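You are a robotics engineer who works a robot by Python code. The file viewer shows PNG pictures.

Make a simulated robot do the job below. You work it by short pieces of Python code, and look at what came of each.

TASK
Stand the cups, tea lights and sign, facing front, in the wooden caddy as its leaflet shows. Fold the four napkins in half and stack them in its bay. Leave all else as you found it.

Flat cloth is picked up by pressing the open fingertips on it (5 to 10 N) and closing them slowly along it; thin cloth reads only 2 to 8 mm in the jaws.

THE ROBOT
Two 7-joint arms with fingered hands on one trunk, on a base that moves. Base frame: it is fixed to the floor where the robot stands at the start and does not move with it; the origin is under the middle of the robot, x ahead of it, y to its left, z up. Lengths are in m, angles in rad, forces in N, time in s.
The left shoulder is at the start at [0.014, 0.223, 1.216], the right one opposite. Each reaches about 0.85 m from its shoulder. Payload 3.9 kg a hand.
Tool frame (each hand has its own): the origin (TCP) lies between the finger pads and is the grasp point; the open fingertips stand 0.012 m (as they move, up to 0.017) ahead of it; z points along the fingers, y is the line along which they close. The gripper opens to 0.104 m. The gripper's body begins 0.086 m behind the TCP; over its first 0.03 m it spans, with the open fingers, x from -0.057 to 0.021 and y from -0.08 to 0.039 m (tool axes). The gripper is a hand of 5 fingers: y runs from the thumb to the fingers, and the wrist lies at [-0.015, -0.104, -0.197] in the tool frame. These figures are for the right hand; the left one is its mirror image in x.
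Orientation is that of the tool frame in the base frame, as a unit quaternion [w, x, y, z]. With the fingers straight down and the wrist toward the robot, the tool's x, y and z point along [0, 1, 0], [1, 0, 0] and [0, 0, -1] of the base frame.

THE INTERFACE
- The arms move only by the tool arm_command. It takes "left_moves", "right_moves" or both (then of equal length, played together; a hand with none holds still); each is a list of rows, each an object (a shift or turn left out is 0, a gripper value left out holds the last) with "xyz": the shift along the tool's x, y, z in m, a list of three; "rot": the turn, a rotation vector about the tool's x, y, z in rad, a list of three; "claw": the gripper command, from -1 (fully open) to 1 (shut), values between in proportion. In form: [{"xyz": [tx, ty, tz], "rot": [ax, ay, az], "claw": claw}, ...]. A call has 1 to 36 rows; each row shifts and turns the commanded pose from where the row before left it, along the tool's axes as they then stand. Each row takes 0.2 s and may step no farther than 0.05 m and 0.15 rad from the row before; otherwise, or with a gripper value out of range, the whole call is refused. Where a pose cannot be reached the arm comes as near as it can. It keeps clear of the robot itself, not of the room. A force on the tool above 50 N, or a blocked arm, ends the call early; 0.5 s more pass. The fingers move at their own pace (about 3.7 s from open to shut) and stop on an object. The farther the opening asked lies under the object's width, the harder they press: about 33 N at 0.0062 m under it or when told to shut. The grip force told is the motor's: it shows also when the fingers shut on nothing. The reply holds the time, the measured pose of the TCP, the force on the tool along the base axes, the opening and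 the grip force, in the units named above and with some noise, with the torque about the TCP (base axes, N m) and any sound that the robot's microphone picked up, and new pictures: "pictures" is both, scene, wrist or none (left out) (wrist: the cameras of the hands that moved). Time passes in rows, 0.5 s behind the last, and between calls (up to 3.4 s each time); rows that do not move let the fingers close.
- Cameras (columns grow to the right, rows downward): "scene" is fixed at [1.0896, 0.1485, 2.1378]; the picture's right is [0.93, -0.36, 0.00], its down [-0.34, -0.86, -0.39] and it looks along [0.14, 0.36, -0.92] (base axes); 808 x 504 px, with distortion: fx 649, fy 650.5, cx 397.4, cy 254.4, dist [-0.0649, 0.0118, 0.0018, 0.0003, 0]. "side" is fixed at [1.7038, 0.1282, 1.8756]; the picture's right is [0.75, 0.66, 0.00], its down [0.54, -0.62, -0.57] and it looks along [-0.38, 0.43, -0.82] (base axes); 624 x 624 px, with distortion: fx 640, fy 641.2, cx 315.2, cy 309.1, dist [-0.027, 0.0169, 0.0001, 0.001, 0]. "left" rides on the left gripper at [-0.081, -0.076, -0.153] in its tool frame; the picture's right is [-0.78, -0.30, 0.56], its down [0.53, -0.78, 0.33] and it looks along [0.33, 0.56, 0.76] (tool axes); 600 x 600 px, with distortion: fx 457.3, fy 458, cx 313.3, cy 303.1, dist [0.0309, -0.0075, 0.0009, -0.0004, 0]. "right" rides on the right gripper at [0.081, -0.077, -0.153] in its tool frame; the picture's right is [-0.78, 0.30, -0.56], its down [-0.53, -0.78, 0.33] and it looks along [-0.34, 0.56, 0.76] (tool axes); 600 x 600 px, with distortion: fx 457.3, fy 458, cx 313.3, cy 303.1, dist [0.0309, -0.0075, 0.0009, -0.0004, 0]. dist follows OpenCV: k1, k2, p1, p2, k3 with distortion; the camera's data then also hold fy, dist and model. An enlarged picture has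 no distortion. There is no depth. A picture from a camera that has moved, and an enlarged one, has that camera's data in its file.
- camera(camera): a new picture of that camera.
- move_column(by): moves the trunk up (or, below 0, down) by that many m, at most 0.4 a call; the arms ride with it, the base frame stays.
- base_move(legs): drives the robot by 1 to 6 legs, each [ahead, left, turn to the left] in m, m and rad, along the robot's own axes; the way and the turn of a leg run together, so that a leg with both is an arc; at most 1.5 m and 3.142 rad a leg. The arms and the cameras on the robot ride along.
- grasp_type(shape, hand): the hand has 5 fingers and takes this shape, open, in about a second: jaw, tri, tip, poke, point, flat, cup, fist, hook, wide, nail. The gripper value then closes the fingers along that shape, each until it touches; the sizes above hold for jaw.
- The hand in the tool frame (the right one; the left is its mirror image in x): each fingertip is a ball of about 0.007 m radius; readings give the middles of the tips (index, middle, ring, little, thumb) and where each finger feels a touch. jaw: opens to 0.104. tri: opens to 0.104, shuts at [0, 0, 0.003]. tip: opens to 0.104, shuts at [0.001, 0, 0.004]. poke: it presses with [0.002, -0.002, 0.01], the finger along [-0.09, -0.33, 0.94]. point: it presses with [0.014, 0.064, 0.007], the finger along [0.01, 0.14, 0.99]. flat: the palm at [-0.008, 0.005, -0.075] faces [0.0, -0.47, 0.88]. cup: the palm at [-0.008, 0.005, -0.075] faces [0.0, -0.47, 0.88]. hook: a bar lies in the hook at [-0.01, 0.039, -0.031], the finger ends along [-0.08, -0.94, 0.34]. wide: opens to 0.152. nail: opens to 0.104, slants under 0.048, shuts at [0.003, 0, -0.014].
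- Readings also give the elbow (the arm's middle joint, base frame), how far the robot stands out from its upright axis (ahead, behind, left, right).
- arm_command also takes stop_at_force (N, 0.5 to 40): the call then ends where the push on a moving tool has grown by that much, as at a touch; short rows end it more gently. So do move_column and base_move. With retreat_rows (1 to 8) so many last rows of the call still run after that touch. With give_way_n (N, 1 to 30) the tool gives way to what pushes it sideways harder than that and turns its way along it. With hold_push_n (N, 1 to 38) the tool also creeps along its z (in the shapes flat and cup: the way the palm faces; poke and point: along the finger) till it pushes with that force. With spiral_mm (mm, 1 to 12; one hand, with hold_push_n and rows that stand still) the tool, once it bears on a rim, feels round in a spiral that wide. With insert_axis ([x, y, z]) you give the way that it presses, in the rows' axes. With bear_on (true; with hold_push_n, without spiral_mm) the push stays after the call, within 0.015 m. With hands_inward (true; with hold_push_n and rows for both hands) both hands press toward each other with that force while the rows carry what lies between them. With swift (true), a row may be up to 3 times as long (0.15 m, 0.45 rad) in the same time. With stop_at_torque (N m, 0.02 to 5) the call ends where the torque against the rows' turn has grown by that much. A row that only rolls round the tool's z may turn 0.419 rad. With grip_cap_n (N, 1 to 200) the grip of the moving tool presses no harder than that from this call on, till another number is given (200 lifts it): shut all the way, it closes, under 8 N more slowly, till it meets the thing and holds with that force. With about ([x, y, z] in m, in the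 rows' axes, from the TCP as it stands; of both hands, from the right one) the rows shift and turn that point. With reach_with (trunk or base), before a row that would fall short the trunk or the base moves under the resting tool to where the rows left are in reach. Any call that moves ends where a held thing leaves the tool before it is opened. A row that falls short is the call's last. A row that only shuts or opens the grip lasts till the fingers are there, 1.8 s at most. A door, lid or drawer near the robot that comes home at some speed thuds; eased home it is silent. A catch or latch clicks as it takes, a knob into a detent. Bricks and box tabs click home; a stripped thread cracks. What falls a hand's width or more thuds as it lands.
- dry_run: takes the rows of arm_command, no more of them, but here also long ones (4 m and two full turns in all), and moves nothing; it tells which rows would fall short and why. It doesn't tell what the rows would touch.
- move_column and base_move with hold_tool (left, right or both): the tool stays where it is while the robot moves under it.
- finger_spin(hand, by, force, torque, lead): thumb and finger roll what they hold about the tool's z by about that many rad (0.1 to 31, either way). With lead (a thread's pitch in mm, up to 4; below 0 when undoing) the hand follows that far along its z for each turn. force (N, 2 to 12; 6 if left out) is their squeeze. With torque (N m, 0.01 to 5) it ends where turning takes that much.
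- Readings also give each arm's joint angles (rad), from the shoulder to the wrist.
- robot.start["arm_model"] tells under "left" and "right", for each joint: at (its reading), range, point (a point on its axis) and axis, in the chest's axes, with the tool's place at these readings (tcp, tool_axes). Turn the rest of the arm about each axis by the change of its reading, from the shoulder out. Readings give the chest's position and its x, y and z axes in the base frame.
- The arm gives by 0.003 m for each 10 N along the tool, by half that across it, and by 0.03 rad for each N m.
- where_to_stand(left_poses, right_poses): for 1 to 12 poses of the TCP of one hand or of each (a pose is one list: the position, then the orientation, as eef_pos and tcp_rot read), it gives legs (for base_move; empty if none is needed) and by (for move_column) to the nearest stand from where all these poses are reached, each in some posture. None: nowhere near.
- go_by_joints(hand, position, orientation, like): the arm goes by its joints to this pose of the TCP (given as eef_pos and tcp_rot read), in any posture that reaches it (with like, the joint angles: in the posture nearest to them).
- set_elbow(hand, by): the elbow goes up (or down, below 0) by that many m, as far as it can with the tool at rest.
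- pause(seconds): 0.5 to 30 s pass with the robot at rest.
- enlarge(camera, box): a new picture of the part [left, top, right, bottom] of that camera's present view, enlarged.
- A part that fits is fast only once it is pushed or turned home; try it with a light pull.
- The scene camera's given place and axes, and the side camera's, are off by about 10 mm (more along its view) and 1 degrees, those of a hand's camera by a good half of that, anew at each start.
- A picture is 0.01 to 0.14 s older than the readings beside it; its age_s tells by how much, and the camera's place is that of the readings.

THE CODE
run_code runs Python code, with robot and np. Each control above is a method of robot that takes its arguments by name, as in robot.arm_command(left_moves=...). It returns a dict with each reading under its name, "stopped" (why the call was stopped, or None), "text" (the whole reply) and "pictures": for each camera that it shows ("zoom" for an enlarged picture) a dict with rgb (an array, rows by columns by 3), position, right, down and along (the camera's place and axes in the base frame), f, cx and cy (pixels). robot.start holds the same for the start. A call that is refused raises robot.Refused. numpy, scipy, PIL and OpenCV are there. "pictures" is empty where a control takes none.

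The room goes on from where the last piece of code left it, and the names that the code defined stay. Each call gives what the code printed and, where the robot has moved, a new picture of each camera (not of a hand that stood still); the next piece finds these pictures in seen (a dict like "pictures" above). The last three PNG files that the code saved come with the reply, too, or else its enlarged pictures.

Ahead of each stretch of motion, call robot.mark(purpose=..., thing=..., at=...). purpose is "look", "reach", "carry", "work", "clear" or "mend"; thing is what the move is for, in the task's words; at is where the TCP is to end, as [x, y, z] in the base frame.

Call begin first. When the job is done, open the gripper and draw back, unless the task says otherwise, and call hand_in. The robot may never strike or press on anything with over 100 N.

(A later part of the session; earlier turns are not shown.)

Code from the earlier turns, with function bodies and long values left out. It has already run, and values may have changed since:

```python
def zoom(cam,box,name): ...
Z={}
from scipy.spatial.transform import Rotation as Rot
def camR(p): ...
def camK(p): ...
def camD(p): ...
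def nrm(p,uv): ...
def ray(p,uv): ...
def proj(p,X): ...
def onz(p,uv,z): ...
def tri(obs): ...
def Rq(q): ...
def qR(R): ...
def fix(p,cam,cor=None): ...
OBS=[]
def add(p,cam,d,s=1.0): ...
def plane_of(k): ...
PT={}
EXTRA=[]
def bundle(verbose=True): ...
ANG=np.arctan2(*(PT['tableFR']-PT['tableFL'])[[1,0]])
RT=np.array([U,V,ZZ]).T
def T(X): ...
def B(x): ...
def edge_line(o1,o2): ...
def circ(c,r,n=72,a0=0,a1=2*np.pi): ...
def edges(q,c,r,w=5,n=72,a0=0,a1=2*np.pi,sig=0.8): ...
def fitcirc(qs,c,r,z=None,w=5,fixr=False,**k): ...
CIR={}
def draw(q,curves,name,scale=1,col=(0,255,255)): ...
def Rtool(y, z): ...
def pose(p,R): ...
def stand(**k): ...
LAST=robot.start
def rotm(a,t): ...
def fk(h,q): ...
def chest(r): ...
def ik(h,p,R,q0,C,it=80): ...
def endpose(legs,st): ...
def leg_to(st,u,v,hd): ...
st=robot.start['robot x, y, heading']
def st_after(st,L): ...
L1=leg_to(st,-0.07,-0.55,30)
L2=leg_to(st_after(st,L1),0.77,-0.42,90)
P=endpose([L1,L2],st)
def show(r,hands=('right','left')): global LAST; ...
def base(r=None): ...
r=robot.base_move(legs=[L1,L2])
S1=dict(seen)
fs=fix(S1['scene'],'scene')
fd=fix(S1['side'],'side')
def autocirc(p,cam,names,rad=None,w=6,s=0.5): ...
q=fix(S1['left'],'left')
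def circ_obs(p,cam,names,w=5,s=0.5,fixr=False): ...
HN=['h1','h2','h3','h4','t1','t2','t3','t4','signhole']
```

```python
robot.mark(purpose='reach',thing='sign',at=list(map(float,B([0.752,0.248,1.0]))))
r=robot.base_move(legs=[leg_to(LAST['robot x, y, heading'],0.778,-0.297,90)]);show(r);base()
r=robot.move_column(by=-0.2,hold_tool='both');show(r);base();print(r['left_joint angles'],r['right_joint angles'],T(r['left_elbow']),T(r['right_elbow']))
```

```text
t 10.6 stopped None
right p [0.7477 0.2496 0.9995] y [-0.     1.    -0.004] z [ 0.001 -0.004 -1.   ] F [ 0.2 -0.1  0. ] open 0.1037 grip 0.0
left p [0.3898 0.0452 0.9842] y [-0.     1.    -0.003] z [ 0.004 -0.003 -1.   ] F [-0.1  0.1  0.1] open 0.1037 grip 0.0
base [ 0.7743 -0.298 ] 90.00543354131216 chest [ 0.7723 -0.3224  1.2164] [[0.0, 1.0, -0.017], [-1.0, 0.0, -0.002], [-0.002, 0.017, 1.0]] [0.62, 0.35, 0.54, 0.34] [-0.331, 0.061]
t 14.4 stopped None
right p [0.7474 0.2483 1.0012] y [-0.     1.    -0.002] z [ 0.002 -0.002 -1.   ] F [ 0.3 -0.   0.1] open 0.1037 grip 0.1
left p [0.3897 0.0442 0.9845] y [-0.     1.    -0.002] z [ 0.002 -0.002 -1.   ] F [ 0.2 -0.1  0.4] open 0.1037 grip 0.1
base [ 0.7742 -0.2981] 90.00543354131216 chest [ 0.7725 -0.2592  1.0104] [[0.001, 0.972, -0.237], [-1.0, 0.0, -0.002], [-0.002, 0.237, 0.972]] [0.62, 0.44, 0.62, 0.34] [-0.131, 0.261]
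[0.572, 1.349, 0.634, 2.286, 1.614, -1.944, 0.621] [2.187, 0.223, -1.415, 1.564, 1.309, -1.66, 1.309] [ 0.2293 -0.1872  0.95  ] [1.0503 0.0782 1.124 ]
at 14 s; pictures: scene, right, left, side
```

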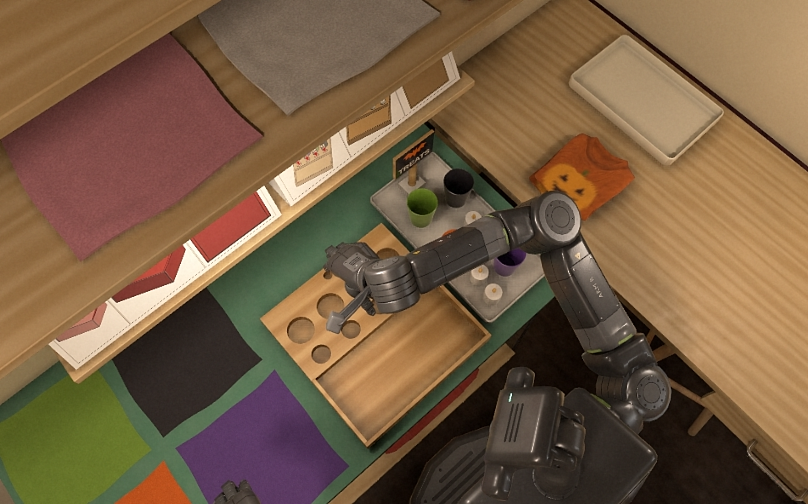

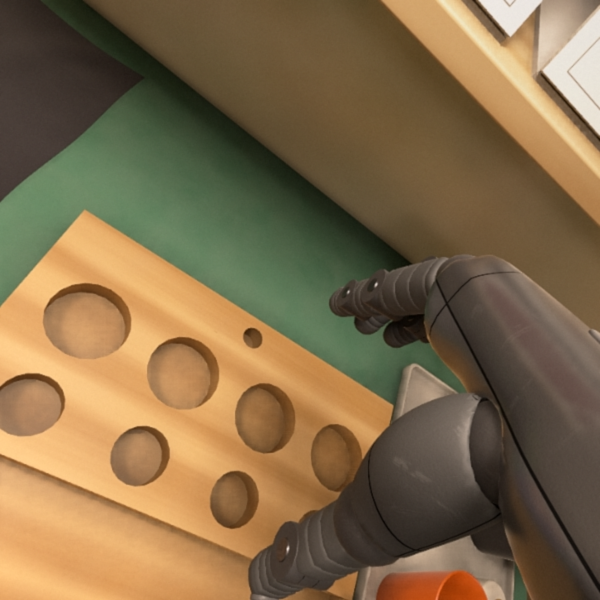

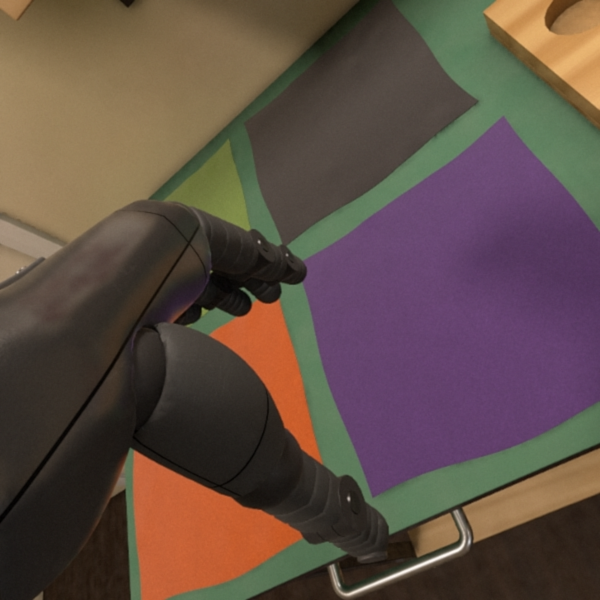

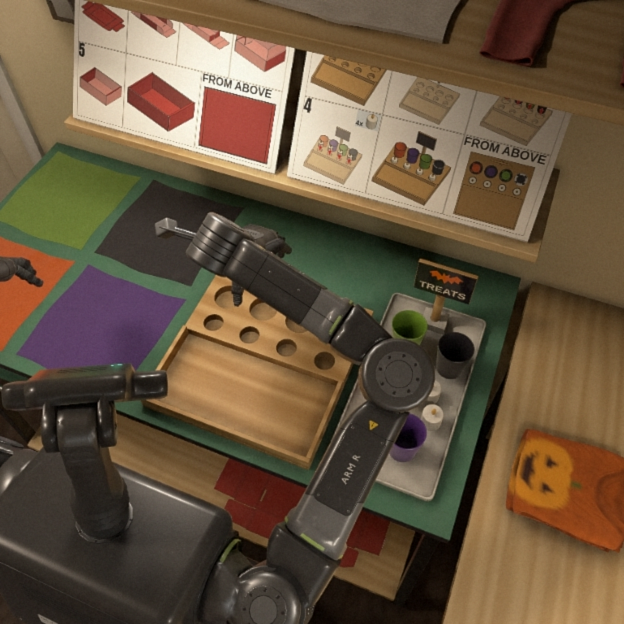

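```python
S2=dict(seen)
circ_obs(S2['right'],'right',['h1','h2','h3','t1','t2','t3','signhole'],w=9)
add(S2['right'],'right',dict(cad_BL=(85,210)))
add(S2['left'],'left',dict(purpleBR=(503,116),blackFR=(479,101),blackFL=(283,248),blackBL=(245,123),greenBR=(229,139),purpleFL=(374,497)))
bundle()
circ_obs(S2['right'],'right',['h1','h2','h3','t1','t2','t3','signhole'],w=4)
bundle()
for n in ['signhole','t1','t4','stand','sTFL','sTFR','cG','lA','tableFL']: print(n,T(PT[n]))
def tool(r,h): return np.array(r[h+'_eef_pos']),Rq(r[h+'_tcp_rot'])
p,R=tool(LAST,'right');tips=np.array(LAST['right_fingertips'])@R.T+p
q=fix(S2['right'],'right')
print(proj(q,tips),proj(S2['right'],tips))
ball=lambda c,q,r=.007:np.array(c)+r*(np.cos(np.linspace(0,6.28,24))[:,None]*q['right']+np.sin(np.linspace(0,6.28,24))[:,None]*q['down'])
zr=robot.enlarge(camera='right',box=[230,230,450,600])['pictures']['zoom'];qq=fix(zr,'right')
draw(qq,[ball(t,qq) for t in tips],'a.png',1.5)
zs=robot.enlarge(camera='side',box=[140,195,310,325])['pictures']['zoom'];qq=fix(zs,'side')
draw(qq,[ball(t,qq) for t in tips]+[ball(q['position'],qq,.002)],'b.png',1.5)
# ledge lower/upper front edge in right cam, assuming v=0.388
for uv in [(380,0),(599,226),(436,0),(599,160)]:
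    o,d=ray(q,uv);o=T(o);d=d@RT;print(uv,o+d*(0.388-o[1])/d[1])
```

```text
h1 [ 0.4 -0.8] 0.0294 0.00017 | h2 [ 0.3 -0.8] 0.0293 0.00016 | h3 [ 0.3 -0.6] 0.0293 2e-05 | t1 [ 0.5 -0.8] 0.0204 0.00015 | t2 [ 0.4 -0.8] 0.0204 0.00014 | t3 [ 0.5 -0.7] 0.0204 0.00016 | signhole [ 0.2 -0.8] 0.0095 2e-05 | 
rms 0.4711111520416382
{'scene': array([-0.0067, -0.0089, -0.01  , -0.0011,  0.0034,  0.0212]), 'side': array([-0.002 ,  0.0033, -0.0058,  0.0035, -0.0019, -0.0038]), 'left': array([-0.0068,  0.0103,  0.0057,  0.0009,  0.0044, -0.0052]), 'right': array([-0.001 ,  0.0014, -0.0017, -0.0039, -0.0118, -0.007 ])} {'nap': np.float64(0.7796637915445593), 'tab': np.float64(0.7777884386120834), 'cad': np.float64(0.8060339567263005), 'wall': np.float64(0.8116746988909318), 'ledge': np.float64(1.0875922060554999)}
h1 [ 0.1 -0.1] 0.0292 0.00016 | h2 [ 0.1 -0.1] 0.0291 0.00018 | h3 [0. 0.] 0.0292 4e-05 | t1 [ 0.1 -0. ] 0.0202 0.00015 | t2 [ 0.1 -0.1] 0.0203 0.00015 | t3 [ 0.1 -0.1] 0.0203 0.00017 | signhole [ 0.  -0.1] 0.0095 0.00019 | 
rms 0.47106388956849676
{'scene': array([-0.0068, -0.0089, -0.01  , -0.0011,  0.0034,  0.0212]), 'side': array([-0.0021,  0.0033, -0.0058,  0.0035, -0.0019, -0.0038]), 'left': array([-0.0068,  0.0103,  0.0057,  0.0009,  0.0044, -0.0052]), 'right': array([-0.0011,  0.0014, -0.0017, -0.0039, -0.0118, -0.007 ])} {'nap': np.float64(0.7796786975969171), 'tab': np.float64(0.7778032233547677), 'cad': np.float64(0.8060494135195686), 'wall': np.float64(0.811687921870176), 'ledge': np.float64(1.0876039869839733)}
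signhole [0.7672 0.3634 0.8061]
t1 [0.6473 0.2369 0.8062]
t4 [0.8877 0.2374 0.806 ]
stand [1.0593 0.4154 0.7995]
sTFL [1.0048 0.4118 0.962 ]
sTFR [1.1144 0.4118 0.9616]
cG [1.0213 0.3412 0.8601]
lA [1.0956 0.2504 0.8181]
tableFL [0.0032 0.0052 0.7778]
[[343.1521 299.3949]
 [367.8244 316.0375]
 [398.1304 331.5761]
 [444.7816 340.2824]
 [272.2028 566.7373]] [[335.2191 274.0455]
 [360.8566 292.0703]
 [392.1019 308.3865]
 [439.9055 316.3015]
 [257.5709 542.2399]]
(380, 0) [0.6742 0.388  1.0713]
(599, 226) [0.8336 0.388  1.0716]
(436, 0) [0.6912 0.388  1.0866]
(599, 160) [0.7968 0.388  1.0918]
at 14 s; pictures: a.png, b.png
```

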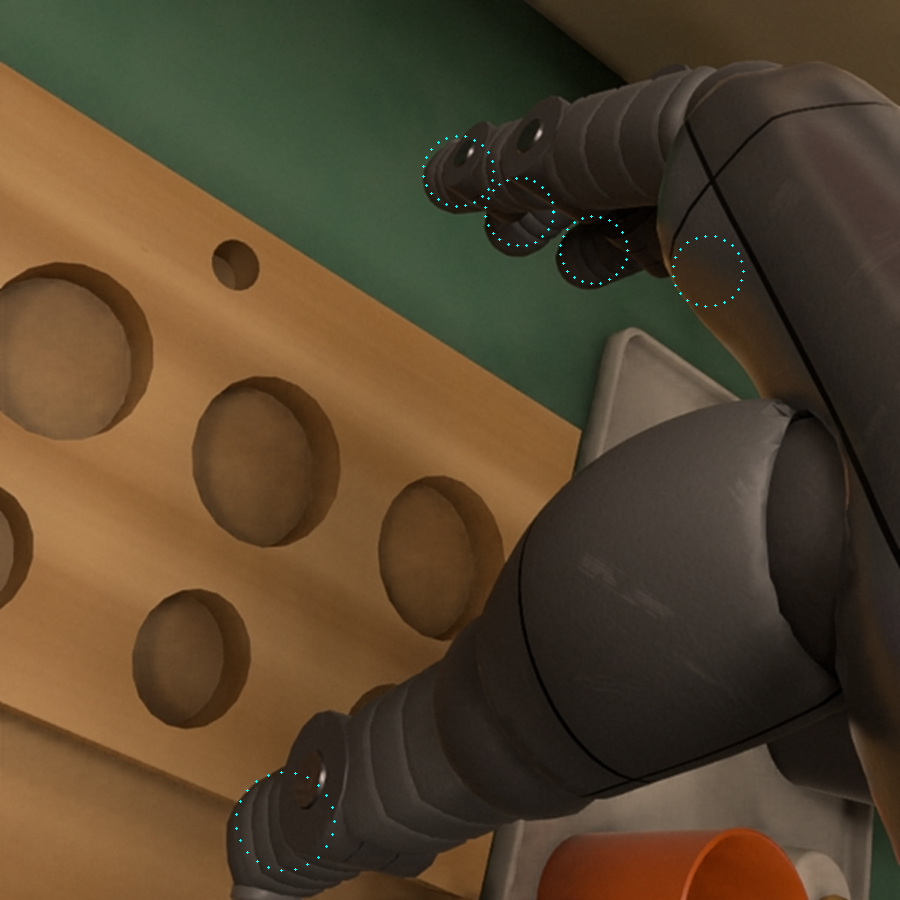

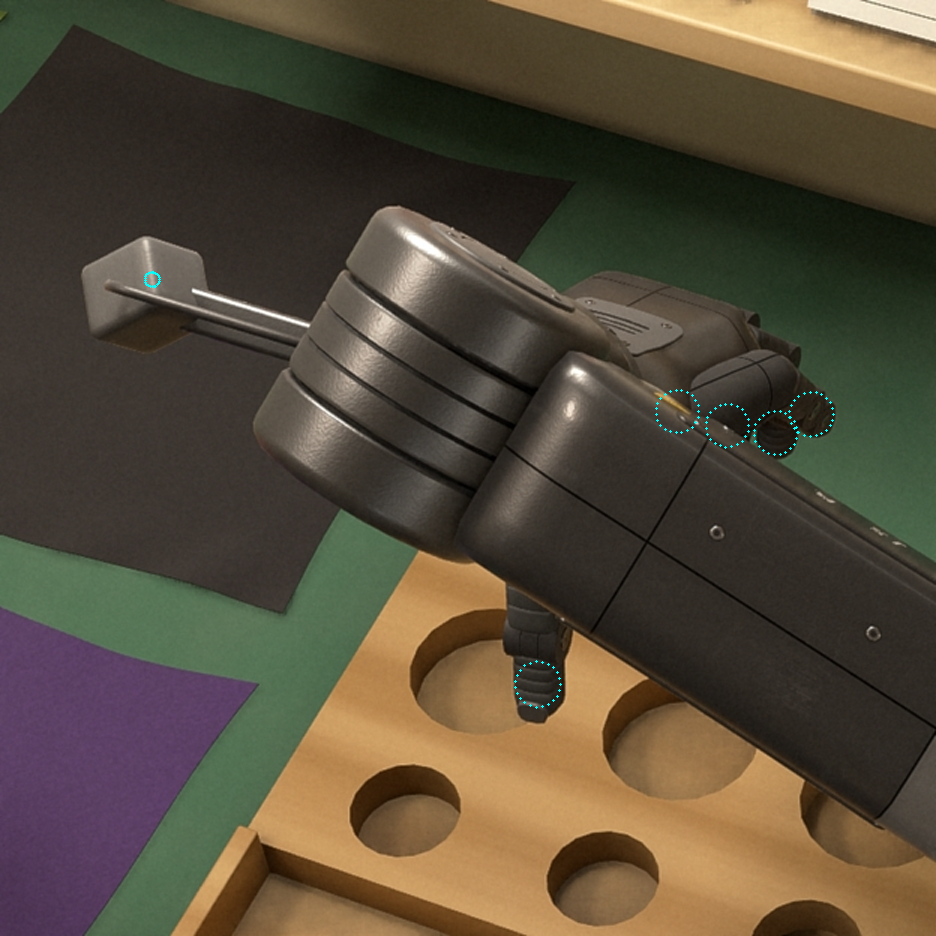

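```python
_tips=tips.copy();_zr=zr;_zs=zs
def ex_tips(C,L,P):
    e=proj(fix(_zr,'right',C['right']),_tips[[0,1,2,4]])-(np.array([(456,177),(520,219),(592,253),(280,828)])+.5)/1.5+.5
    e2=proj(fix(_zs,'side',C['side']),_tips[[2,4]])-(np.array([(774,434),(539,686)])+.5)/1.5+.5
    return np.r_[e.ravel()/2.5,e2.ravel()/2]
EXTRA.append(ex_tips)
bundle()
for n in ['signhole','t1','t4','stand','sTFL','sTFR','cG','lA','tableFL']: print(n,T(PT[n]))
from scipy.spatial.transform import Slerp
from scipy.ndimage import gaussian_filter1d
def claw(o): return float(np.clip(1-2*o/0.104,-1,1))
def cur(h): 
    p,R=tool(LAST,h);return T(p),R
def dense(h,wps,round_=0.03,start=None):
    # wps: (p table frame, R base or None); returns dense path with rounded corners
    p,R=start or cur(h);Ps=[p];Rs=[R]
    for w in wps: Ps.append(np.array(w[0],float));Rs.append(Rs[-1] if len(w)<2 or w[1] is None else w[1])
    Ps=np.array(Ps);Rr=Rot.from_matrix(Rs)
    d=[max(np.linalg.norm(Ps[i+1]-Ps[i]),(Rr[i].inv()*Rr[i+1]).magnitude()/3,1e-5) for i in range(len(Ps)-1)]
    s=np.r_[0,np.cumsum(d)];n=max(int(s[-1]/0.0005),20);ss=np.linspace(0,s[-1],n)
    P=np.stack([np.interp(ss,s,Ps[:,k]) for k in range(3)],1);Q=Slerp(s,Rr)(np.clip(ss,0,s[-1])).as_quat()
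    for i in range(1,n):
        if Q[i]@Q[i-1]<0:Q[i]*=-1
    if len(wps)>1 and round_>0:
        X=np.c_[P,Q];k=min(n-1,int(4*round_/2/0.0005))
        Xp=np.r_[2*X[0]-X[k:0:-1],X,2*X[-1]-X[-2:-k-2:-1]]
        X2=gaussian_filter1d(Xp,round_/2/0.0005,axis=0,radius=k)[k:k+n];P,Q=X2[:,:3],X2[:,3:]
    return ss,P,Rot.from_quat(Q),s
def timing(L,v,v0=0.012,v1=0.008,acc=0.014):
    # step lengths with easing
    for n in range(1,200):
        i=np.arange(n);st=np.minimum(np.minimum(v0+acc*i,v1+acc*(n-1-i)),v)
        if st.sum()>=L:break
    return np.cumsum(st)/st.sum()
def sample(D,fr):
    ss,P,Q,s=D;x=np.clip(np.array(fr)*ss[-1],0,ss[-1])
    return np.stack([np.interp(x,ss,P[:,k]) for k in range(3)],1),Slerp(ss,Q)(x).as_matrix()
def to_rows(h,P,Rs,cl=None,start=None):
    p,R=start or cur(h);rows=[]
    for i,(pp,RR) in enumerate(zip(P,Rs)):
        row=dict(xyz=[float(v) for v in R.T@(RT@(pp-p))],rot=[float(v) for v in Rot.from_matrix(R.T@RR).as_rotvec()])
        c=cl[i] if isinstance(cl,(list,np.ndarray)) else cl
        if c is not None: row['claw']=float(c)
        rows.append(row);p,R=pp,RR
    return rows
def plan(h,wps,v=0.042,round_=0.03,start=None,**k):
    D=dense(h,wps,round_,start);return sample(D,timing(D[0][-1],v,**k))
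def sim(h,P,Rs,q=None,C=None,every=1,quiet=False):
    q=LAST[h+'_joint angles'] if q is None else q;C=C or chest(LAST)
    for i,(p,R) in enumerate(zip(P,Rs)):
        q,e,J=ik(h,B(p),R,q,C)
        if not quiet and(i%every==0 or i==len(P)-1 or e>1e-3): print(i,p.round(3),'err',round(e,4),'q',q.round(2),'elb',T(J[3]).round(2),'wr',T(J[5]).round(2))
    return q
def dry(**k):
    r=robot.dry_run(**k);print(r['text'].split('\n')[0][:600]);return r
a=np.radians(75);RS=Rtool([0,1,0],[-np.sin(a),0,-np.cos(a)])
RS2=Rtool([0,1,0],[-np.sin(.9),0,-np.cos(.9)])
P,Rs=plan('right',[([1.0,.26,.99],RS2),([1.15,.30,.945],RS),([1.145,.375,.938],RS)])
sim('right',P,Rs,every=2);dry(right_moves=to_rows('right',P,Rs));print(len(P))
```

```text
rms 0.47424949033483366
{'scene': array([-0.0071, -0.0087, -0.0091, -0.0016,  0.0035,  0.0214]), 'side': array([-0.0021,  0.0036, -0.0049,  0.0038, -0.0026, -0.0034]), 'left': array([-0.0064,  0.0106,  0.0066,  0.0009,  0.0039, -0.0051]), 'right': array([ 0.0001,  0.002 , -0.0006, -0.0035, -0.0131, -0.0071])} {'nap': np.float64(0.7800996735078772), 'tab': np.float64(0.7782047507333254), 'cad': np.float64(0.806494529146694), 'wall': np.float64(0.812056483708592), 'ledge': np.float64(1.0878851031027896)}
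signhole [0.7669 0.3639 0.8065]
t1 [0.6471 0.2374 0.8066]
t4 [0.8874 0.2381 0.8065]
stand [1.0588 0.4161 0.8   ]
sTFL [1.0043 0.4126 0.9624]
sTFR [1.1139 0.4127 0.9619]
cG [1.0209 0.342  0.8605]
lA [1.0952 0.2512 0.8186]
tableFL [0.0037 0.0052 0.7782]
0 [0.757 0.249 1.001] err 0.0 q [ 2.17  0.26 -1.4   1.59  1.31 -1.64  1.32] elb [1.06 0.08 1.12] wr [0.78 0.14 1.2 ]
2 [0.81  0.251 0.998] err 0.0001 q [ 2.09  0.51 -1.33  1.76  1.32 -1.52  1.33] elb [1.14 0.06 1.09] wr [0.87 0.15 1.19]
4 [0.877 0.254 0.995] err 0.0001 q [ 1.95  0.81 -1.22  1.87  1.4  -1.32  1.26] elb [1.22 0.02 1.04] wr [0.98 0.15 1.17]
6 [0.945 0.257 0.992] err 0.0001 q [ 1.79  1.06 -1.11  1.87  1.58 -1.08  1.09] elb [ 1.27 -0.05  1.01] wr [1.08 0.15 1.13]
8 [1.013 0.264 0.986] err 0.0002 q [ 1.6   1.24 -1.03  1.77  1.92 -0.9   0.78] elb [ 1.3  -0.1   0.99] wr [1.18 0.16 1.09]
10 [1.087 0.283 0.964] err 0.0002 q [ 1.4   1.28 -0.95  1.51  2.33 -0.89  0.36] elb [ 1.31 -0.12  0.97] wr [1.27 0.18 1.03]
12 [1.147 0.314 0.944] err 0.0002 q [ 1.33  1.16 -0.9   1.15  2.56 -1.06  0.12] elb [ 1.29 -0.09  0.95] wr [1.34 0.21 0.98]
14 [1.146 0.367 0.939] err 0.0002 q [ 1.47  0.96 -0.93  0.82  2.47 -1.17  0.07] elb [ 1.26 -0.03  0.95] wr [1.34 0.26 0.98]
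15 [1.145 0.375 0.938] err 0.0001 q [ 1.49  0.92 -0.93  0.77  2.46 -1.19  0.05] elb [ 1.25 -0.02  0.95] wr [1.34 0.27 0.97]
every row is in reach
16
at 14 s; pictures: scene, side
```

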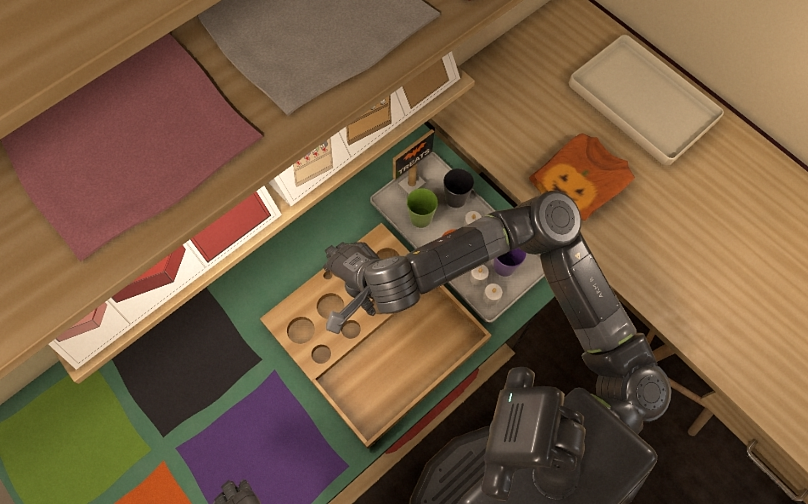

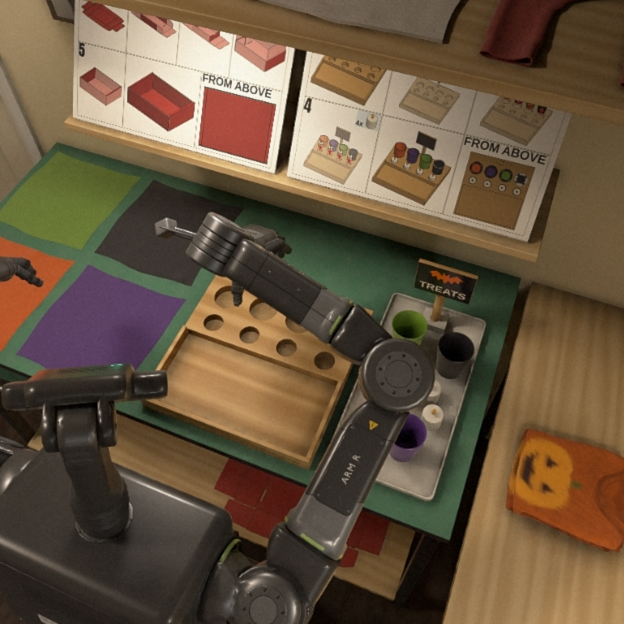

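```python
def mark(purpose,thing,p): robot.mark(purpose=purpose,thing=thing,at=[float(v) for v in B(p)])
mark('reach','sign',[1.145,.375,.938])
r=robot.grasp_type(shape='tri',hand='right');show(r,['right']);print(r['right_fingertips'])
P,Rs=plan('right',[([1.0,.26,.99],RS2),([1.15,.30,.945],RS),([1.145,.375,.938],RS)])
r=robot.arm_command(right_moves=to_rows('right',P,Rs,claw(.095)));show(r,['right']);print(r['right_fingertips'],T(r['right_elbow']),r['right_joint angles']);base()
```

```text
t 15.3 stopped None
right p [0.7475 0.2483 1.0008] y [-0.     1.    -0.002] z [ 0.002 -0.002 -1.   ] F [ 0.2 -0.2  0.1] open 0.1022 grip 0.1
[[0.0079, 0.0584, 0.0034], [-0.0097, 0.0594, 0.0046], [-0.0252, -0.0066, -0.0499], [-0.0372, -0.0092, -0.0558], [0.0001, -0.0593, 0.0019]]
t 19.7 stopped None
right p [1.147  0.3737 0.9376] y [0.004 1.    0.004] z [-0.965  0.005 -0.262] F [ 0.5 -0.4  0.9] open 0.0942 grip 0.0
{"right joints allow a turn about the tool's z of": [1.047, -0.524]}
[[0.0088, 0.0559, 0.0047], [-0.0088, 0.0547, 0.004], [-0.0256, -0.0067, -0.0557], [-0.037, -0.0081, -0.0617], [-0.0001, -0.055, 0.0033]] [ 1.2509 -0.0207  0.942 ] [1.471, 0.93, -0.878, 0.789, 2.419, -1.192, 0.075]
base [ 0.7743 -0.298 ] 90.00543354131216 chest [ 0.7746 -0.2581  1.0081] [[0.0, 0.971, -0.24], [-1.0, 0.0, 0.0], [0.0, 0.24, 0.971]] [0.75, 0.44, 0.62, 0.63] [-0.131, 0.261]
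at 20 s; pictures: scene, right, side
```

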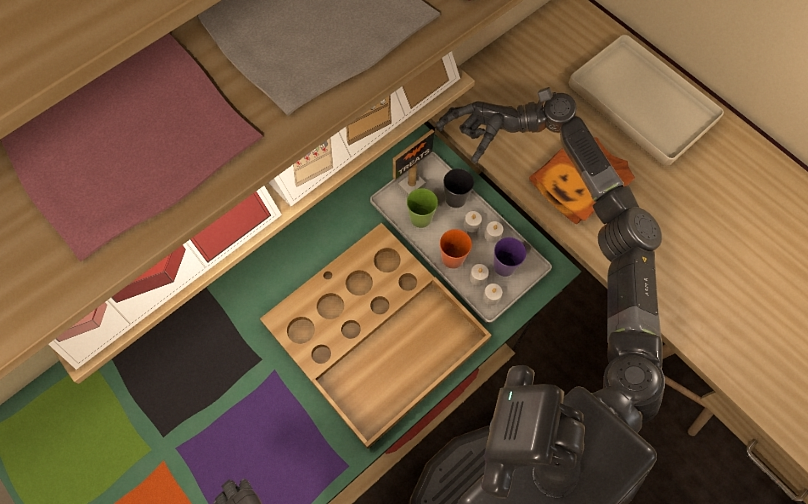

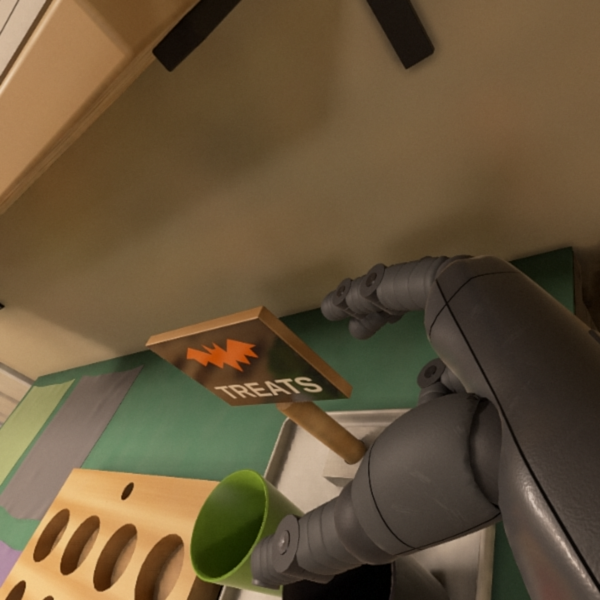

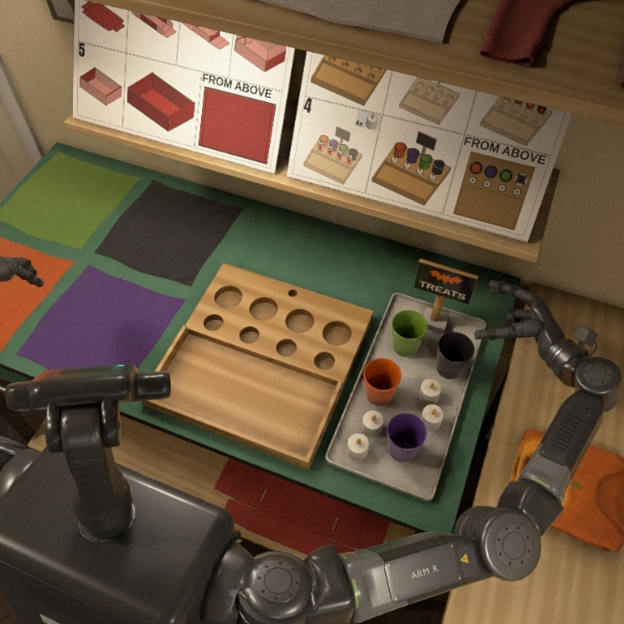

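```python
S3=dict(seen)
Z['r_sign']=zoom('right',[130,280,400,520],'a.png')
Z['sc_hand2']=zoom('scene',[400,75,590,185],'b.png')
Z['sd_hand2']=zoom('side',[440,250,624,420],'c.png')
q=fix(S3['right'],'right')
print(T(onz(q,(165,62),1.066)),T(onz(q,(230,0),1.066)),T(onz(q,(0,306),1.066)))
def onv(q,uv,v):
    o,d=ray(q,uv);o=T(o);d=d@RT;return o+d*(v-o[1])/d[1]
print(onv(q,(420,60),0.61),onv(q,(385,0),.61))
q=fix(Z['r_sign'],'right')
for n in ['sTFL','sTBL','sTFR','sTBR','sBFL','sBFR','stand','cad_BR','cG']: print(n,proj(q,PT[n]))
```

```text
[0.995  0.6131 1.066 ] [1.1224 0.5408 1.066 ] [1.2445 0.311  1.066 ]
[1.1656 0.61   0.9677] [1.1643 0.61   1.0091]
sTFL [[ 43.5176 184.5082]]
sTBL [[ 57.6287 163.3955]]
sTFR [[298.5369 124.5061]]
sTBR [[305.1479  97.5138]]
sBFL [[232.1701 317.8886]]
sBFR [[496.7306 300.3844]]
stand [[507.57   421.2698]]
cad_BR [[229.4495 488.3136]]
cG [[228.0509 570.8645]]
at 20 s; pictures: a.png, b.png, c.png
```

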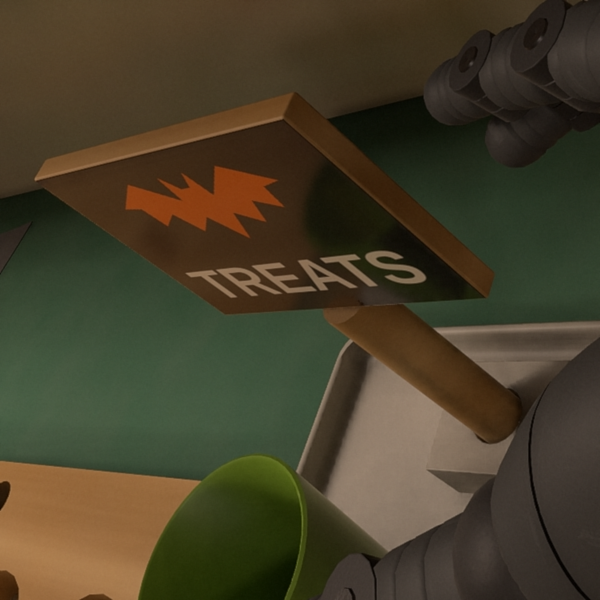

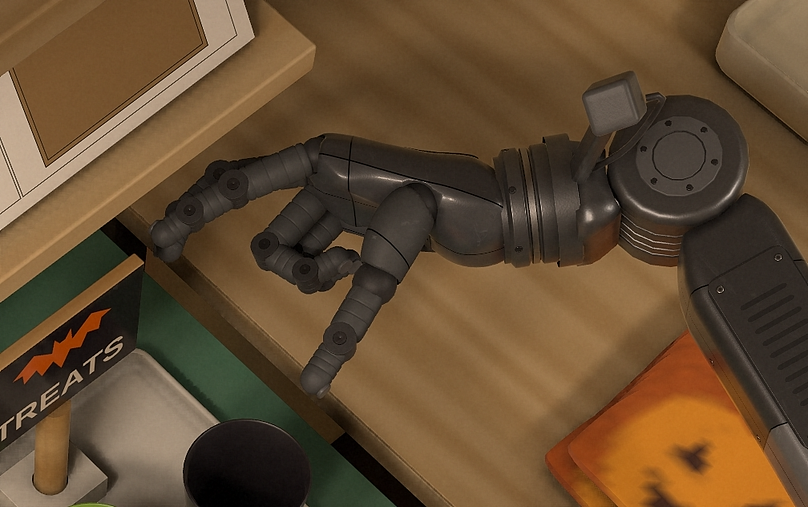

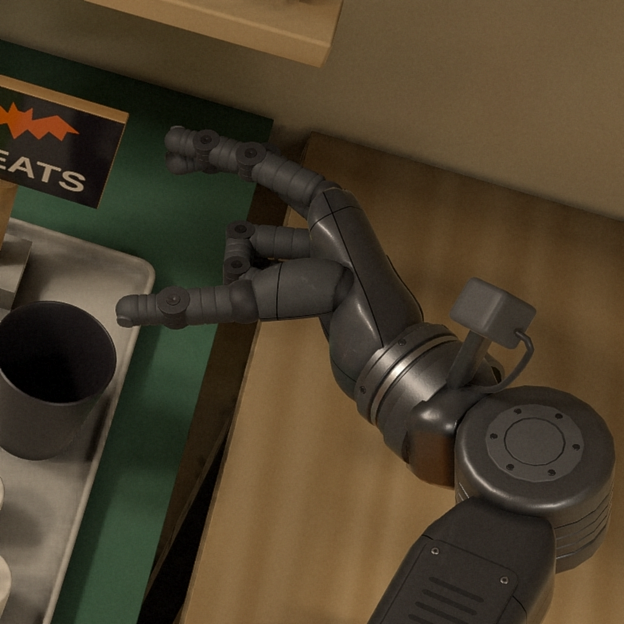

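```python
add(Z['r_sign'],'right',dict(sTFL=(35,180),sTBL=(46,160),sTFR=(286,119),sTBR=(294,92),sBFL=(225,315),sBFR=(486,297)),1.5)
add(S3['right'],'right',dict(cad_BL=(74,468),signhole=(127.5,490.5),h1=(51,534),h2=(81,544),h3=(116,557),blackBR=(141,365),tableBL=(38,377)),1)
bundle()
circ_obs(S3['right'],'right',['h1','h2','h3','signhole'],w=3,s=.7)
bundle()
for n in ['signhole','t1','t4','stand','sTFL','sTFR','sTBL','sTBR','sBFL','sBFR','cG','lA','tableFL']: print(n,T(PT[n]))
p,R=tool(LAST,'right')
qa,qb=fix(Z['sc_hand2'],'scene'),fix(Z['sd_hand2'],'side')
for n,a_,b_ in [('idx DIP',(190,210),(206,140)),('idx PIP',(233,185),(250,153)),('ring PIP',(264,245),(241,230)),('ring DIP',(305,268),(237,265)),('thumb IP',(341,338),(174,300)),('idx tip',(165,235),(177,138)),('thumb tip',(317,381),(131,310)),('cam',(613,103),(492,314)),('wristcap',(678,158),(535,443))]:
    X,e=tri([(qa,a_),(qb,b_)]);print(n,R.T@(X-p),round(e,4))
```

```text
rms 0.5144013560240126
{'scene': array([-0.0078, -0.0087, -0.0085, -0.0016,  0.0039,  0.0205]), 'side': array([-0.0027,  0.0029, -0.0035,  0.0029, -0.0026, -0.0038]), 'left': array([-0.0062,  0.0123,  0.0063,  0.0015,  0.0034, -0.0059]), 'right': array([-0.001 ,  0.0017, -0.0011, -0.003 , -0.0128, -0.0076])} {'nap': np.float64(0.7810669588485311), 'tab': np.float64(0.7791703203798989), 'cad': np.float64(0.8077092890011259), 'wall': np.float64(0.8130906805874725), 'ledge': np.float64(1.0885252033436024)}
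h1 [-0.7  0.4] 0.0288 0.00024 | h2 [-0.9  0.2] 0.0289 0.00021 | h3 [-0.9  0.3] 0.029 0.00013 | signhole [-0.6  0.4] 0.0092 0.00023 | 
rms 0.5052514780945752
{'scene': array([-0.0078, -0.0088, -0.0085, -0.0017,  0.0039,  0.0202]), 'side': array([-0.0027,  0.0029, -0.0036,  0.0028, -0.0028, -0.0041]), 'left': array([-0.0064,  0.0122,  0.0063,  0.0014,  0.0035, -0.006 ]), 'right': array([-0.0006,  0.0015, -0.0007, -0.003 , -0.013 , -0.0079])} {'nap': np.float64(0.781187128070497), 'tab': np.float64(0.7792593506746355), 'cad': np.float64(0.807892623373564), 'wall': np.float64(0.813267178455035), 'ledge': np.float64(1.0887035912014182)}
signhole [0.767  0.3638 0.8079]
t1 [0.6473 0.2372 0.808 ]
t4 [0.8875 0.2381 0.8079]
stand [1.0587 0.4161 0.8021]
sTFL [1.004  0.4125 0.9647]
sTFR [1.1133 0.4124 0.9645]
sTBL [1.0038 0.4197 0.9648]
sTBR [1.1131 0.4194 0.9655]
sBFL [1.0038 0.4123 0.8854]
sBFR [1.1136 0.412  0.8867]
cG [1.0208 0.3419 0.8624]
lA [1.0952 0.2513 0.8205]
tableFL [0.0036 0.005  0.7793]
idx DIP [ 0.0164  0.0498 -0.0137] 0.0001
idx PIP [ 0.0179  0.0433 -0.0378] 0.0003
ring PIP [-0.0245  0.0245 -0.0363] 0.0004
ring DIP [-0.0194 -0.0026 -0.0404] 0.0001
thumb IP [ 0.0097 -0.0534 -0.0202] 0.0003
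idx tip [0.0118 0.0517 0.0029] 0.0008
thumb tip [ 0.0005 -0.0579  0.0016] 0.0007
cam [ 0.0834 -0.0859 -0.1724] 0.0001
wristcap [ 0.0188 -0.1077 -0.1973] 0.0007
at 20 s; pictures: none, as the robot has not moved
```

```python
def go(h,wps,cl=None,v=0.042,round_=0.03,tk={},extra=[],**kw):
    P,Rs=plan(h,wps,v,round_,**tk)
    r=robot.arm_command(**{h+'_moves':to_rows(h,P,Rs,cl)+extra},**kw);show(r,[h]);return r
mark('reach','sign',[1.088,.416,.932])
r=go('right',[([1.135,.408,.934],RS),([1.088,.416,.932],RS)],claw(.03),v=.014,round_=.015,tk=dict(v0=.008,v1=.004,acc=.005))
r=robot.arm_command(right_moves=[dict(claw=1)],grip_cap_n=14);show(r,['right']);print(r['right_fingertips'])
```

```text
t 21.7 stopped None
right p [1.0873 0.4158 0.933 ] y [ 0.001  1.    -0.005] z [-0.967 -0.    -0.255] F [ 0.5 -0.3  1. ] open 0.0293 grip 0.1
{"right joints allow a turn about the tool's z of": [1.047, -0.349]}
t 23.7 stopped None
right p [1.0875 0.416  0.9329] y [ 0.004  1.    -0.005] z [-0.967  0.003 -0.257] F [ 0.6 -0.1  1. ] open 0.003 grip 14.1
{'left_mean force': [-0.03, 0.03, -0.03], 'right_mean force': [0.67, -0.04, 1.09], 'right_touch': [[0.0092, 0.0014, 0.0037], [-0.0092, 0.0031, 0.0039], None, None, [0.0001, -0.0049, 0.003]], "right joints allow a turn about the tool's z of": [1.047, -0.349]}
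[[0.0091, 0.0069, 0.0047], [-0.0096, 0.008, 0.0038], [-0.025, -0.0076, -0.0607], [-0.036, -0.0079, -0.0662], [-0.0002, -0.0098, 0.0039]]
at 24 s; pictures: scene, right, side
```

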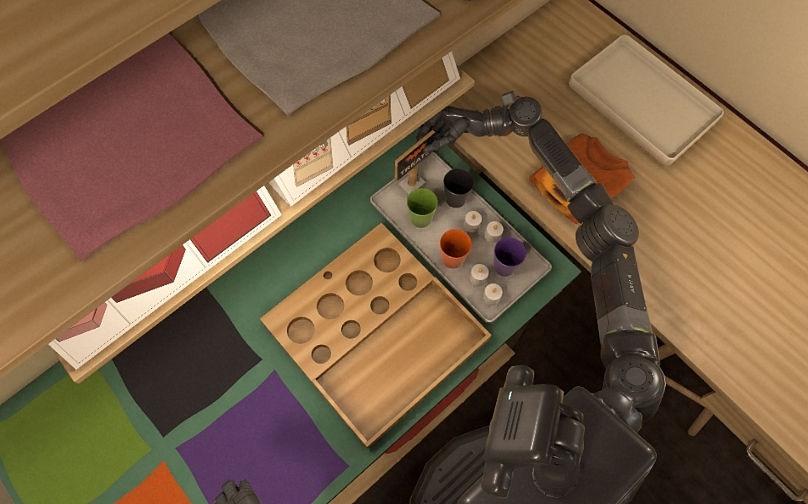

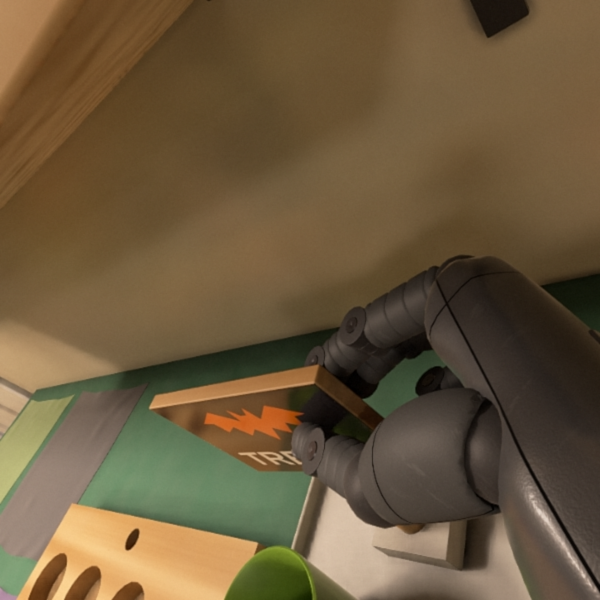

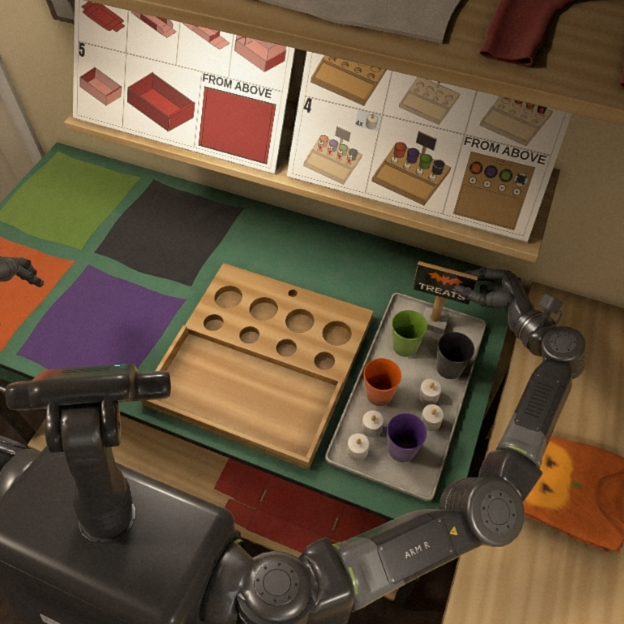

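```python
mark('carry','sign',[0.796,.3655,.945])
p0=cur('right')[0]
P1,R1=plan('right',[(p0+[0,0,.036],RS)],v=.012,v0=.004,v1=.012,acc=.004)
P2,R2=plan('right',[(p0+[-.012,0,.042],RS),([.98,.412,.975],RS),([.83,.367,.973],RS),([.796,.3655,.965],RS)],v=.035,round_=.015,start=(P1[-1],R1[-1]),v0=.012,v1=.005,acc=.008)
P=np.r_[P1,P2];Rs=np.r_[R1,R2];sim('right',P,Rs,every=4)
r=robot.arm_command(right_moves=to_rows('right',P,Rs));show(r,['right']);print(r['right_fingertips'],T(r['right_elbow']))
Z['a']=zoom('side',[255,200,345,310],'a.png')
Z['b']=zoom('scene',[290,195,390,295],'b.png')
```

```text
0 [1.088 0.416 0.936] err 0.0 q [ 1.54  0.79 -0.96  0.74  2.4  -1.09  0.1 ] elb [1.22 0.02 0.94] wr [1.28 0.31 0.97]
4 [1.088 0.416 0.969] err 0.0001 q [ 1.6   0.8  -0.97  0.74  2.38 -1.11  0.15] elb [1.22 0.02 0.96] wr [1.28 0.31 1.01]
8 [0.995 0.413 0.975] err 0.0 q [ 1.57  0.81 -1.04  1.08  2.31 -0.84  0.36] elb [1.23 0.01 0.95] wr [1.19 0.31 1.01]
12 [0.861 0.376 0.973] err 0.0002 q [ 1.65  0.79 -1.28  1.47  2.06 -0.45  0.78] elb [1.22 0.02 0.96] wr [1.06 0.27 1.01]
16 [0.796 0.366 0.965] err 0.0001 q [ 1.77  0.71 -1.5   1.54  1.86 -0.27  1.08] elb [1.2  0.04 0.99] wr [0.99 0.26 1.  ]
t 27.6 stopped None
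right p [0.7954 0.3635 0.965 ] y [-0.005  1.    -0.006] z [-0.966 -0.006 -0.258] F [ 0.7 -0.2  0.4] open 0.003 grip 14.0
{'right_touch': [[0.0086, 0.0015, 0.0037], [-0.0096, 0.0023, 0.0032], None, None, [0.0006, -0.0057, 0.0035]], "right joints allow a turn about the tool's z of": [1.92, -1.745]}
[[0.0091, 0.0069, 0.0047], [-0.0089, 0.0066, 0.0041], [-0.0247, -0.0044, -0.0652], [-0.0372, -0.0057, -0.071], [-0.0002, -0.0098, 0.0039]] [1.1983 0.038  0.9871]
at 28 s; pictures: scene, right, side, a.png, b.png
```

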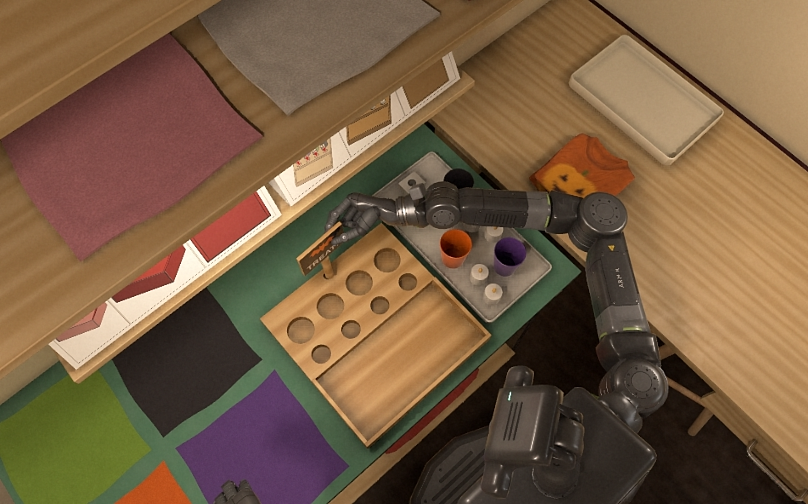

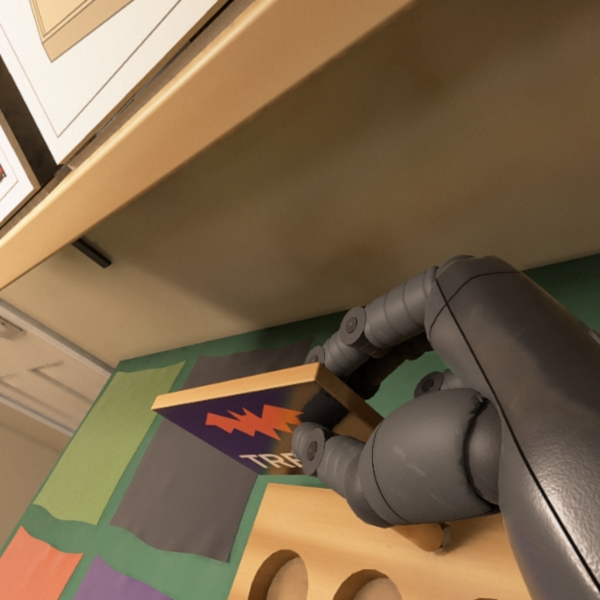

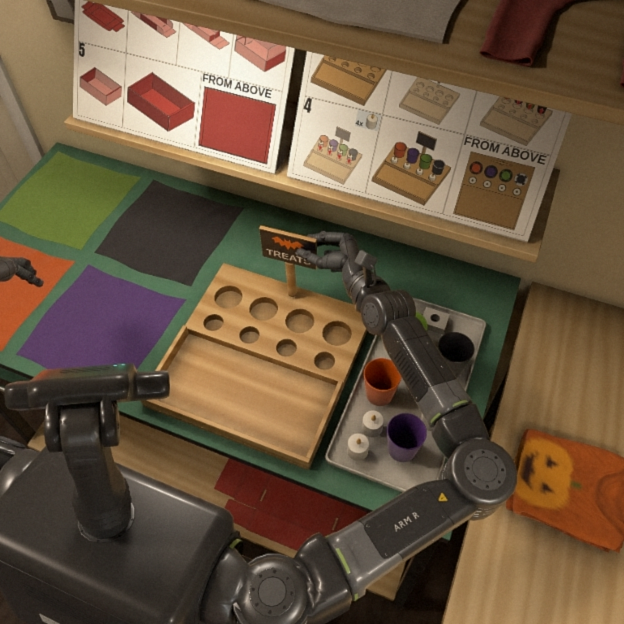

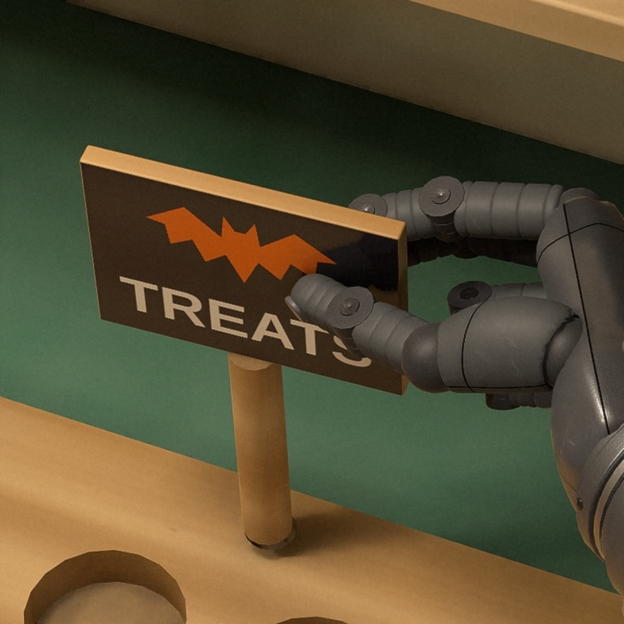

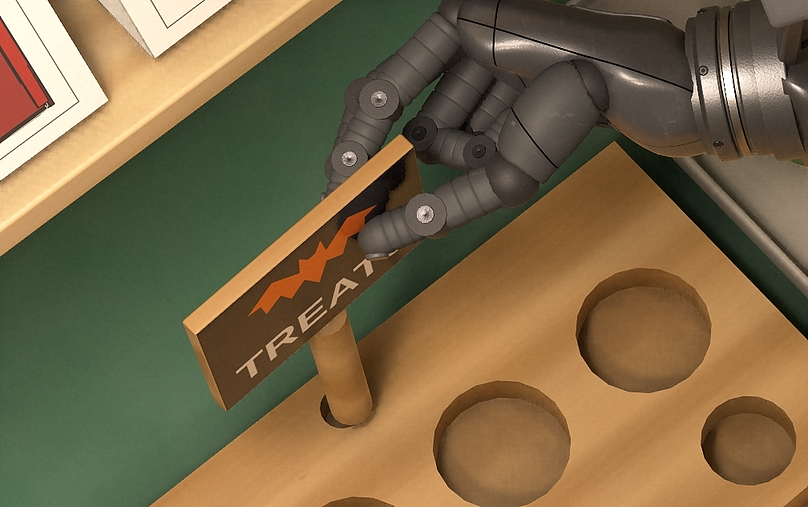

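```python
za=fix(zoom('side',[270,270,315,312],'a.png'),'side');zb=fix(zoom('scene',[305,252,355,295],'b.png'),'scene');zc=fix(zoom('right',[380,490,490,590],'c.png'),'right')
qa,qb=fix(Z['a'],'side'),fix(Z['b'],'scene')
for n,a_,b_ in [('TFL',(80,161),(195,335)),('TFR',(400,238),(413,148)),('BFL',(101,319),(226,412))]:
    X,e=tri([(qa,a_),(qb,b_)]);print(n,T(X),round(e,4))
c0=B([.768,.362,.816])
cv=[circ(c0,.008,30),circ(PT['signhole'],.0094,20)]
for q,n in((za,'a'),(zb,'b'),(zc,'c')): draw(q,cv,n+'.png',1)
```

```text
TFL [0.711  0.353  0.9947] 0.0002
TFR [0.8205 0.3592 0.9964] 0.0007
BFL [0.7125 0.3525 0.9152] 0.0003
at 28 s; pictures: a.png, b.png, c.png
```

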